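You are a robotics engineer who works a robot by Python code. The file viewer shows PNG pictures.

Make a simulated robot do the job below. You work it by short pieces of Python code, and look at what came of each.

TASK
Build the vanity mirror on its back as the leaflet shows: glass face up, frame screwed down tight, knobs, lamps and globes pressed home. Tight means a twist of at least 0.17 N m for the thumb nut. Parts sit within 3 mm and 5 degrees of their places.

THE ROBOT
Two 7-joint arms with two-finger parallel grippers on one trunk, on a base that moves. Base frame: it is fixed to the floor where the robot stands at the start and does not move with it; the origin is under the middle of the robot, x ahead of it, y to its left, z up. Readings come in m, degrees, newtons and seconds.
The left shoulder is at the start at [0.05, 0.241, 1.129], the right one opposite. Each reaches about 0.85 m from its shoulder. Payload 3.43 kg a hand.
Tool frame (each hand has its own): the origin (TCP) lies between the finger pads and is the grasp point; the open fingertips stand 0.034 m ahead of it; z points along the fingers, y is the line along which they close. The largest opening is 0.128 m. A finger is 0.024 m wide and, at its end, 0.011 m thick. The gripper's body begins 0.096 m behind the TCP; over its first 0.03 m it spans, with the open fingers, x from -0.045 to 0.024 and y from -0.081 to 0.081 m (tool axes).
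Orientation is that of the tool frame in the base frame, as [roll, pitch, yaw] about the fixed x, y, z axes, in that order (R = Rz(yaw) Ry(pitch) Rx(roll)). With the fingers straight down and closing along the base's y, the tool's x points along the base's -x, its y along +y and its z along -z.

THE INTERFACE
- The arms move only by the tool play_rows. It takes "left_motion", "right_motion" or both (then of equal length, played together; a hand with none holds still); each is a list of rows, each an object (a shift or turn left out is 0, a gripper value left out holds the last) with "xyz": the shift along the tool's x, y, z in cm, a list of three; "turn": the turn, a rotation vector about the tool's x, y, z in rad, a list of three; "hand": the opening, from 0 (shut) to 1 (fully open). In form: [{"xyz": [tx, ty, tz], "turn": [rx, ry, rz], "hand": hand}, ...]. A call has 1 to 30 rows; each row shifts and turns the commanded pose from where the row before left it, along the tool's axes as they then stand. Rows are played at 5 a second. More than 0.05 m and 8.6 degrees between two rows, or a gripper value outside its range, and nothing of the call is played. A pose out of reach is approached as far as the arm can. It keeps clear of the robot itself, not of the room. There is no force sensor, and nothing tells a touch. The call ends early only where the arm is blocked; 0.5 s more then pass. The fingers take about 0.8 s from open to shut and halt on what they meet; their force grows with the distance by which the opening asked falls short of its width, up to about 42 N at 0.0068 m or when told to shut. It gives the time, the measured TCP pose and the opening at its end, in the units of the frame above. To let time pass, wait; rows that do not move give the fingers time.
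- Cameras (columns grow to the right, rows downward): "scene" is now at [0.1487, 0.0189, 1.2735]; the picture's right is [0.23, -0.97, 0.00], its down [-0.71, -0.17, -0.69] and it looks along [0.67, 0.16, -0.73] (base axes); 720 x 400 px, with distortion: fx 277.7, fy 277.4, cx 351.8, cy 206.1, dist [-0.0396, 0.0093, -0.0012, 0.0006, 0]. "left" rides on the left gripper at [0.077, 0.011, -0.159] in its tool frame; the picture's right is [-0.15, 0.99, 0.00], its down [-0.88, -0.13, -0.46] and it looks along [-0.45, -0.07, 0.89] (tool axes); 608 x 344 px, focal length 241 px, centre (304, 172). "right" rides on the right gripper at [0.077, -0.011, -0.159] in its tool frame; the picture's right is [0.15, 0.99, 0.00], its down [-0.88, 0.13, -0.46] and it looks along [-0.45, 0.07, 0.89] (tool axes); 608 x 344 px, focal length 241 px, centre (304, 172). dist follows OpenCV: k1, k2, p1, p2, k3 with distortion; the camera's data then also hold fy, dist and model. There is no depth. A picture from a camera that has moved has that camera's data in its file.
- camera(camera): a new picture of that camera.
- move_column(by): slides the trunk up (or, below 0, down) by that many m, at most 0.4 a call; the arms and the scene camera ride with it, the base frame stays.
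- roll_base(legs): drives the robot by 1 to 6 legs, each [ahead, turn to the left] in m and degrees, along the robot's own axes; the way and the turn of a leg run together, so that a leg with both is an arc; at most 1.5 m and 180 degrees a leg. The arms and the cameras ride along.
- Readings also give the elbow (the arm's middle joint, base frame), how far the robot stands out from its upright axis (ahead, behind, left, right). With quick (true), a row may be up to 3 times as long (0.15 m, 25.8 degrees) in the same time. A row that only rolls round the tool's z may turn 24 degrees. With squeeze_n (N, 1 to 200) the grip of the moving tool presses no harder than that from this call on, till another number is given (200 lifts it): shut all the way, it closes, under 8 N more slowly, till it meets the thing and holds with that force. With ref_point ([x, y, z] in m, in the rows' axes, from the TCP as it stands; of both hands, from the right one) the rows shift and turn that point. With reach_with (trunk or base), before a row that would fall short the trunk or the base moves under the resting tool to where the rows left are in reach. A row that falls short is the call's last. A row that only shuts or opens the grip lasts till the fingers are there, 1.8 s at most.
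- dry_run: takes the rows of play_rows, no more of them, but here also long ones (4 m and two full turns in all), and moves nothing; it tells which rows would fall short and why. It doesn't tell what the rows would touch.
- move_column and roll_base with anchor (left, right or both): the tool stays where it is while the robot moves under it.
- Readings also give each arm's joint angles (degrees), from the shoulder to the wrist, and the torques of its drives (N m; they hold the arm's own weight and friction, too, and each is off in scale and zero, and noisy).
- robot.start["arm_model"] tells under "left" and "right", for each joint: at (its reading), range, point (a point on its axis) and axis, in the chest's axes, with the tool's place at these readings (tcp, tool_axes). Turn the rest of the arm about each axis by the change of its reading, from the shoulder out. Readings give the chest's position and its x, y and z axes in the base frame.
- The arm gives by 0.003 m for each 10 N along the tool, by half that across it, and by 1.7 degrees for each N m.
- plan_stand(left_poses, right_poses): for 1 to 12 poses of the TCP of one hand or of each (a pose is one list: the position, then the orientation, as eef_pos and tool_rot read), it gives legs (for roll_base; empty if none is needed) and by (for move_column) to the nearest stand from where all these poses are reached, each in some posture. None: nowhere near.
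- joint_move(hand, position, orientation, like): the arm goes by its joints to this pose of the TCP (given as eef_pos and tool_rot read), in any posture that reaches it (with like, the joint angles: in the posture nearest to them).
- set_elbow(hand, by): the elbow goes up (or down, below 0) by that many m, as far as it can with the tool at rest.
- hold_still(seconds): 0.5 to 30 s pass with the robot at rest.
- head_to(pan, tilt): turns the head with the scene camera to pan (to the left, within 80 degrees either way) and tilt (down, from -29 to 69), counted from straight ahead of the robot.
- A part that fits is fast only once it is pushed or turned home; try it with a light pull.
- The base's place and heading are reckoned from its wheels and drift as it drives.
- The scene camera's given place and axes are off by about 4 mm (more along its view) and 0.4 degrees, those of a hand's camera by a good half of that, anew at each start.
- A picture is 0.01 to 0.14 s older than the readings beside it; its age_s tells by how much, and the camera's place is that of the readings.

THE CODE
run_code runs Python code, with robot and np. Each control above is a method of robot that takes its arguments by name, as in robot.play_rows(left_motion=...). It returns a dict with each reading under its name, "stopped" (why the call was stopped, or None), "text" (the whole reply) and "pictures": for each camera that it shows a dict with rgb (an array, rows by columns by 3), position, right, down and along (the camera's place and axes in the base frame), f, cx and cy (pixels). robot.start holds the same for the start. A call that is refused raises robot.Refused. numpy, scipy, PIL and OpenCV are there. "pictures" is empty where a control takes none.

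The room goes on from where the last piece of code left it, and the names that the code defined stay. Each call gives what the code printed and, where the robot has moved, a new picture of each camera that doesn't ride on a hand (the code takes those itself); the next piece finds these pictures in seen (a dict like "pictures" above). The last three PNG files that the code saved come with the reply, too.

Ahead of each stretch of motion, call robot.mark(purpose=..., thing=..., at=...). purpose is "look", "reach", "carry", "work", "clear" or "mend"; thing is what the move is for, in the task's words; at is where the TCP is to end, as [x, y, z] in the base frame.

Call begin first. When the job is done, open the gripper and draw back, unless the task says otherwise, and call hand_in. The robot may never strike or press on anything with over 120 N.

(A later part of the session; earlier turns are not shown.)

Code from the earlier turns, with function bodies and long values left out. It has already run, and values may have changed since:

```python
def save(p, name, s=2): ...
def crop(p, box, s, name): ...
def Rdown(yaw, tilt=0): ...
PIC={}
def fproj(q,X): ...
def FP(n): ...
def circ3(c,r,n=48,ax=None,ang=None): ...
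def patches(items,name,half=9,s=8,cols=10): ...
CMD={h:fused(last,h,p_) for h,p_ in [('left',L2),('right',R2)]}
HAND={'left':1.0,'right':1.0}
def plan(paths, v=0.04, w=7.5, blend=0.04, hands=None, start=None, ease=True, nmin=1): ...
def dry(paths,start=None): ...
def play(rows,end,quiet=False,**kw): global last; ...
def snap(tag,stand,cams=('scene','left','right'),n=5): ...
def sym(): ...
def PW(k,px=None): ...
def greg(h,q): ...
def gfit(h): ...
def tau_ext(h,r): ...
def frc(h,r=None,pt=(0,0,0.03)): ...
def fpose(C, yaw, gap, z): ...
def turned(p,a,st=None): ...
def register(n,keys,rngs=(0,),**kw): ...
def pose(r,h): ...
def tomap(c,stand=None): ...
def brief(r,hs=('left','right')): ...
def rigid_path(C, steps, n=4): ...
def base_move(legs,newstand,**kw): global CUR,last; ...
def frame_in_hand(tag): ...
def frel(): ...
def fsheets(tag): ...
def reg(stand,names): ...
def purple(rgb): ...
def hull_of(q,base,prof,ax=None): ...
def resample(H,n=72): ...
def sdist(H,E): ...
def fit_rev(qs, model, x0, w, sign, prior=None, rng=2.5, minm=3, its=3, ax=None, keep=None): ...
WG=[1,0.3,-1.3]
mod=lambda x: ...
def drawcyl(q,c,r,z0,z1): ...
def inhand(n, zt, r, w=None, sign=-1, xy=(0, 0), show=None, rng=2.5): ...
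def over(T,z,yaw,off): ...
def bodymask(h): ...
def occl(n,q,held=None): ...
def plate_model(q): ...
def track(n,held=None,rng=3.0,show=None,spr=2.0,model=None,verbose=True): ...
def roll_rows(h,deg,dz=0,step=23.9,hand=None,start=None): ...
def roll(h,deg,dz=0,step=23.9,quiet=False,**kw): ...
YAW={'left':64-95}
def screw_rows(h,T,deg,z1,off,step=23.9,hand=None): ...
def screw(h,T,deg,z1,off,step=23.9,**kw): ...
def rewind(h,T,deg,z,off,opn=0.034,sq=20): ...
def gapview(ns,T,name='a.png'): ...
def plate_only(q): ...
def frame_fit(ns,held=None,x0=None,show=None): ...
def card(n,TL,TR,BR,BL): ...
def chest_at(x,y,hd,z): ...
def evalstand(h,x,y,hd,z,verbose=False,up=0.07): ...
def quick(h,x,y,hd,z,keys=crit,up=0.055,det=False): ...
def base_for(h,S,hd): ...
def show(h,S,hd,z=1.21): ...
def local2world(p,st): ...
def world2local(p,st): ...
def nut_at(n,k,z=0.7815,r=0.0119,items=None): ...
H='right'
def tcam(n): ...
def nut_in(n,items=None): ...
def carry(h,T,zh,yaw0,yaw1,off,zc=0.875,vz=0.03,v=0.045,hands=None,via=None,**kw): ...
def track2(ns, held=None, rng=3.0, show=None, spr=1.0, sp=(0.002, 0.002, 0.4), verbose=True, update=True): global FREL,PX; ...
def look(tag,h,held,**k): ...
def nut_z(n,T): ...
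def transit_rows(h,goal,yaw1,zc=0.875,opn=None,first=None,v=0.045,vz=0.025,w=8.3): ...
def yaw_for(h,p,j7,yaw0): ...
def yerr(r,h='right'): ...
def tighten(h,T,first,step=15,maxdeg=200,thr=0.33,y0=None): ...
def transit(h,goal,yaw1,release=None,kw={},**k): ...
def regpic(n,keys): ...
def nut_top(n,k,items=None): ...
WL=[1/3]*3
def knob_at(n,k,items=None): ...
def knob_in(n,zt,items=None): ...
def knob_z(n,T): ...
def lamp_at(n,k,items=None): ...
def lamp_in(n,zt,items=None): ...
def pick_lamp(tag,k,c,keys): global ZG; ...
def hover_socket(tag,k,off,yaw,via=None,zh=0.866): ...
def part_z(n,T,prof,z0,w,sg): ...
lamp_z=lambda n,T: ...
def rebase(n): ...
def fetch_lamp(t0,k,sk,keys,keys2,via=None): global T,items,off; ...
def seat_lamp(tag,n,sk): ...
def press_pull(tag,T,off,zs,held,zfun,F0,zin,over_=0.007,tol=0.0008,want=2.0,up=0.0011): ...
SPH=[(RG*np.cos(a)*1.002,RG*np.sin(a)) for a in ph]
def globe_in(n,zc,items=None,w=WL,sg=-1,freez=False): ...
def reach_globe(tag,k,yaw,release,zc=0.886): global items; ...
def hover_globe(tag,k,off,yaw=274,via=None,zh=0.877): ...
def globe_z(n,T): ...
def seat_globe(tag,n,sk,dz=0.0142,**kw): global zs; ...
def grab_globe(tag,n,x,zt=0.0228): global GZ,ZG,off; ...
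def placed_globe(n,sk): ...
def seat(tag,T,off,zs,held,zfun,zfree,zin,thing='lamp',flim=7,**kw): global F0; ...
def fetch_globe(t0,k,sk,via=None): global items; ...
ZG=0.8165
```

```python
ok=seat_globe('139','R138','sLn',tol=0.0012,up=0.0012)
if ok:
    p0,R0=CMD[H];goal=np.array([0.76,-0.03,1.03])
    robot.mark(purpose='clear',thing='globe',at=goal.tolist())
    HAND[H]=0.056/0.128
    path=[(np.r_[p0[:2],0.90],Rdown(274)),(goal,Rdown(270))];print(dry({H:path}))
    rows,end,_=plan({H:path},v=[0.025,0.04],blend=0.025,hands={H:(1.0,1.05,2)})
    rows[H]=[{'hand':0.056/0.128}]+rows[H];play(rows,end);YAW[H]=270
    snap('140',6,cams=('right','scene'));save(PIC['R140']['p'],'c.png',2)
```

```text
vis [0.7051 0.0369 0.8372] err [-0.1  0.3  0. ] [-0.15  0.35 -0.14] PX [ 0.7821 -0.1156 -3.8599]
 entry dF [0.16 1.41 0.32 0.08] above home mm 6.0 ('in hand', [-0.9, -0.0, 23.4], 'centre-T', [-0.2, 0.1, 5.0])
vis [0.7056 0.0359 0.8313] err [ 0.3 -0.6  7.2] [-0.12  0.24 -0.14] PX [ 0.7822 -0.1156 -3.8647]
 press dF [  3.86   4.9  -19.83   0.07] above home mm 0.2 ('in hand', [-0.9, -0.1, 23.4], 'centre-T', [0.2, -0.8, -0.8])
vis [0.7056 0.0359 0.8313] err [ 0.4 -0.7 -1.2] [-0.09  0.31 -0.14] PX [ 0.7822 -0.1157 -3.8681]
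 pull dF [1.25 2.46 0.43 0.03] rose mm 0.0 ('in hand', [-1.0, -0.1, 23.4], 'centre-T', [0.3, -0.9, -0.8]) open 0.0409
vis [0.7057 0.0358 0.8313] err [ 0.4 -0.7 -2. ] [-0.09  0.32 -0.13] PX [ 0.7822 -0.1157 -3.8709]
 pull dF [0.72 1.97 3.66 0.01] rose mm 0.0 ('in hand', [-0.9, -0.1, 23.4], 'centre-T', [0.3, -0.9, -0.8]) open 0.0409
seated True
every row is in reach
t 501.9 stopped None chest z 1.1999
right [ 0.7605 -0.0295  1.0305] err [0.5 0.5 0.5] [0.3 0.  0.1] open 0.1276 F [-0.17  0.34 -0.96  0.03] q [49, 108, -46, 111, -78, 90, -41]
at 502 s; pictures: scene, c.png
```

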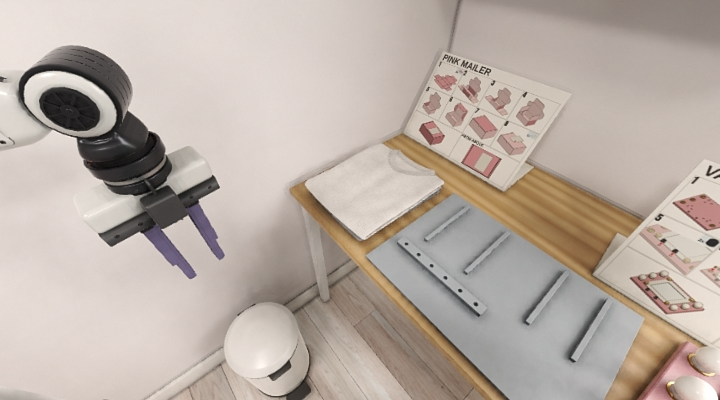

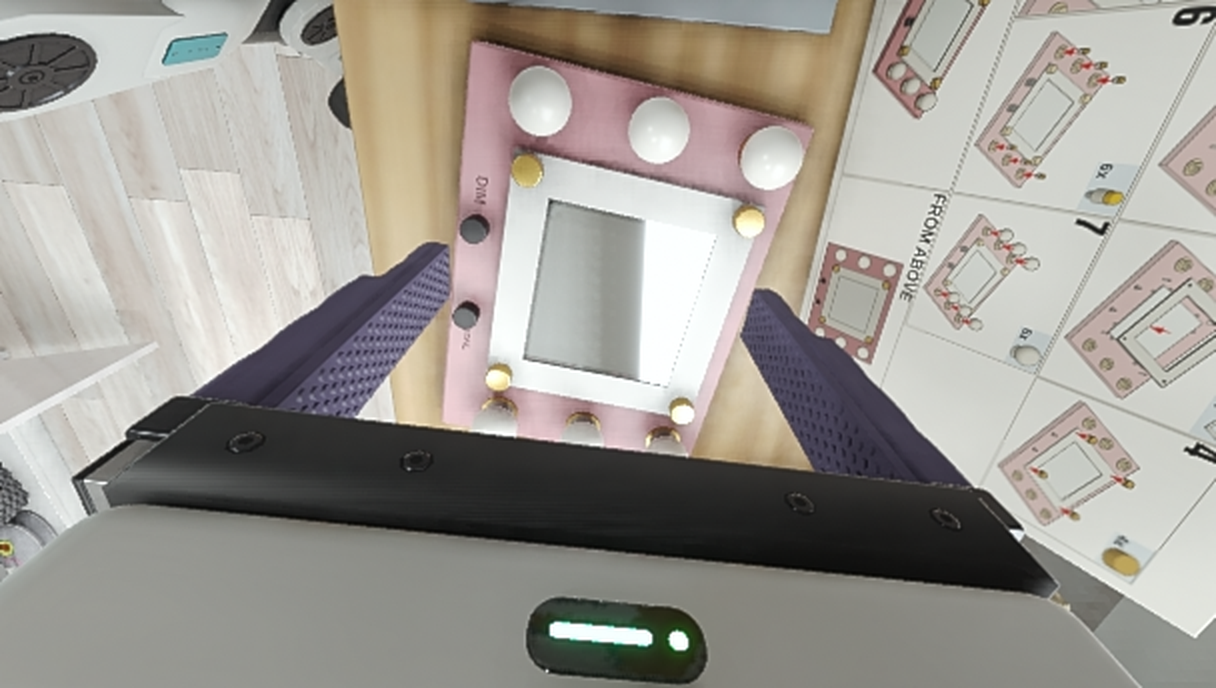

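```python
track2('R140',None,sp=(5e-4,5e-4,0.1))
n='R140';q=FP(n);items=[]
for k in ['sLn','sLm','sLf']:
    W=PW(k);x,it,st=fit_rev([q],lambda x:(np.r_[x[:2],0.8087],SPH),W[:2],None,0,rng=3);items+=it;print('globe',k,((x-W[:2])*1e3).round(1),st)
for k in ['sRn','sRm','sRf']:
    W=PW(k);items.append((q,k,fproj(q,W)[0],[(resample(hull_of(q,np.r_[W[:2],0.8087],SPH)),'lime'),(fproj(q,circ3(np.r_[W[:2],0.782],0.0145)),'cyan')]))
for k in ['kL','kR']:
    W=PW(k);x,it,st=fit_rev([q],lambda x:(np.r_[x[:2],0.7993],[(0.0103,0),(0.0103,-0.017)]),W[:2],WL,1);items+=it;print('knob',k,((x-W[:2])*1e3).round(1),st)
for k in ['tLn','tLf','tRn','tRf']:
    W=PW(k);x,it,st=fit_rev([q],lambda x:(np.r_[x[:2],0.8008],[(0.0117,0),(0.0117,-0.0115)]),W[:2],WG,-1);items+=it;print('nut',k,((x-W[:2])*1e3).round(1),st)
patches(items,'a.png',half=22,s=6,cols=4);frame_fit(['R140'])
crop(PIC[n]['p'],(205,5,425,235),5,'b.png')
```

```text
R140 pert [0.2 0.1 0. ] [-0.03  0.03  0.  ] n [0, 0, 0, 68] med 0.1 bias [0.   0.   0.   0.01]
plate shift [-0.1  0.1] -0.0 PX [ 0.7821 -0.1157 -3.871   0.0012] frame [-1.  -0.1] -0.14
globe sLn [-0.2  0.3] (72, 0.11916090394890355)
globe sLm [0.1 0.2] (72, 0.124827140849266)
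globe sLf [0.4 0.2] (72, 0.10427825760501881)
knob kL [-0.3  0.4] (72, 0.11765271281186732)
knob kR [-0.6  0.4] (72, 0.16189041698733503)
nut tLn [-0.4  0.1] (72, 0.3283053421377221)
nut tLf [ 0.4 -0.7] (67, 0.24039067869219666)
nut tRn [-1.5 -0. ] (72, 0.1802915780963309)
nut tRf [-0.3 -0.4] (44, 0.09214934534137434)
Traceback (most recent call last):
  File "code175", line 11, in <module>
    patches(items,'a.png',half=22,s=6,cols=4);frame_fit(['R140'])
                                              ~~~~~~~~~^^^^^^^^^^
  File "code103", line 3, in frame_fit
    for n in ns: track(n,held if PIC[n]['cam']!='scene' and n[0]==held_c else None,model=plate_only,verbose=False)
                 ~~~~~^^^^^^^^^^^^^^^^^^^^^^^^^^^^^^^^^^^^^^^^^^^^^^^^^^^^^^^^^^^^^^^^^^^^^^^^^^^^^^^^^^^^^^^^^^^^
  File "code89", line 56, in track
    gi,X,E,N=[np.concatenate([d[i] for d in D]) for i in range(4)]
              ~~~~~~~~~~~~~~^^^^^^^^^^^^^^^^^^^
ValueError: need at least one array to concatenate
at 502 s; pictures: a.png
```

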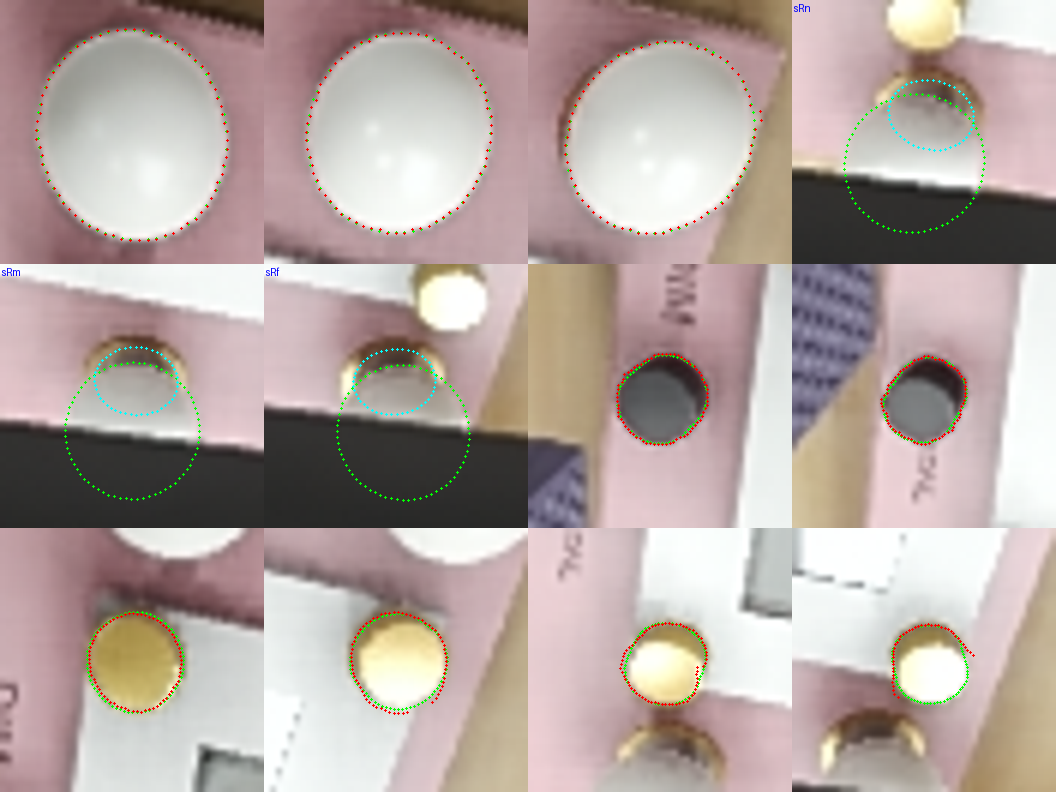

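Request:
hand_in()

```text
Handed in.
```

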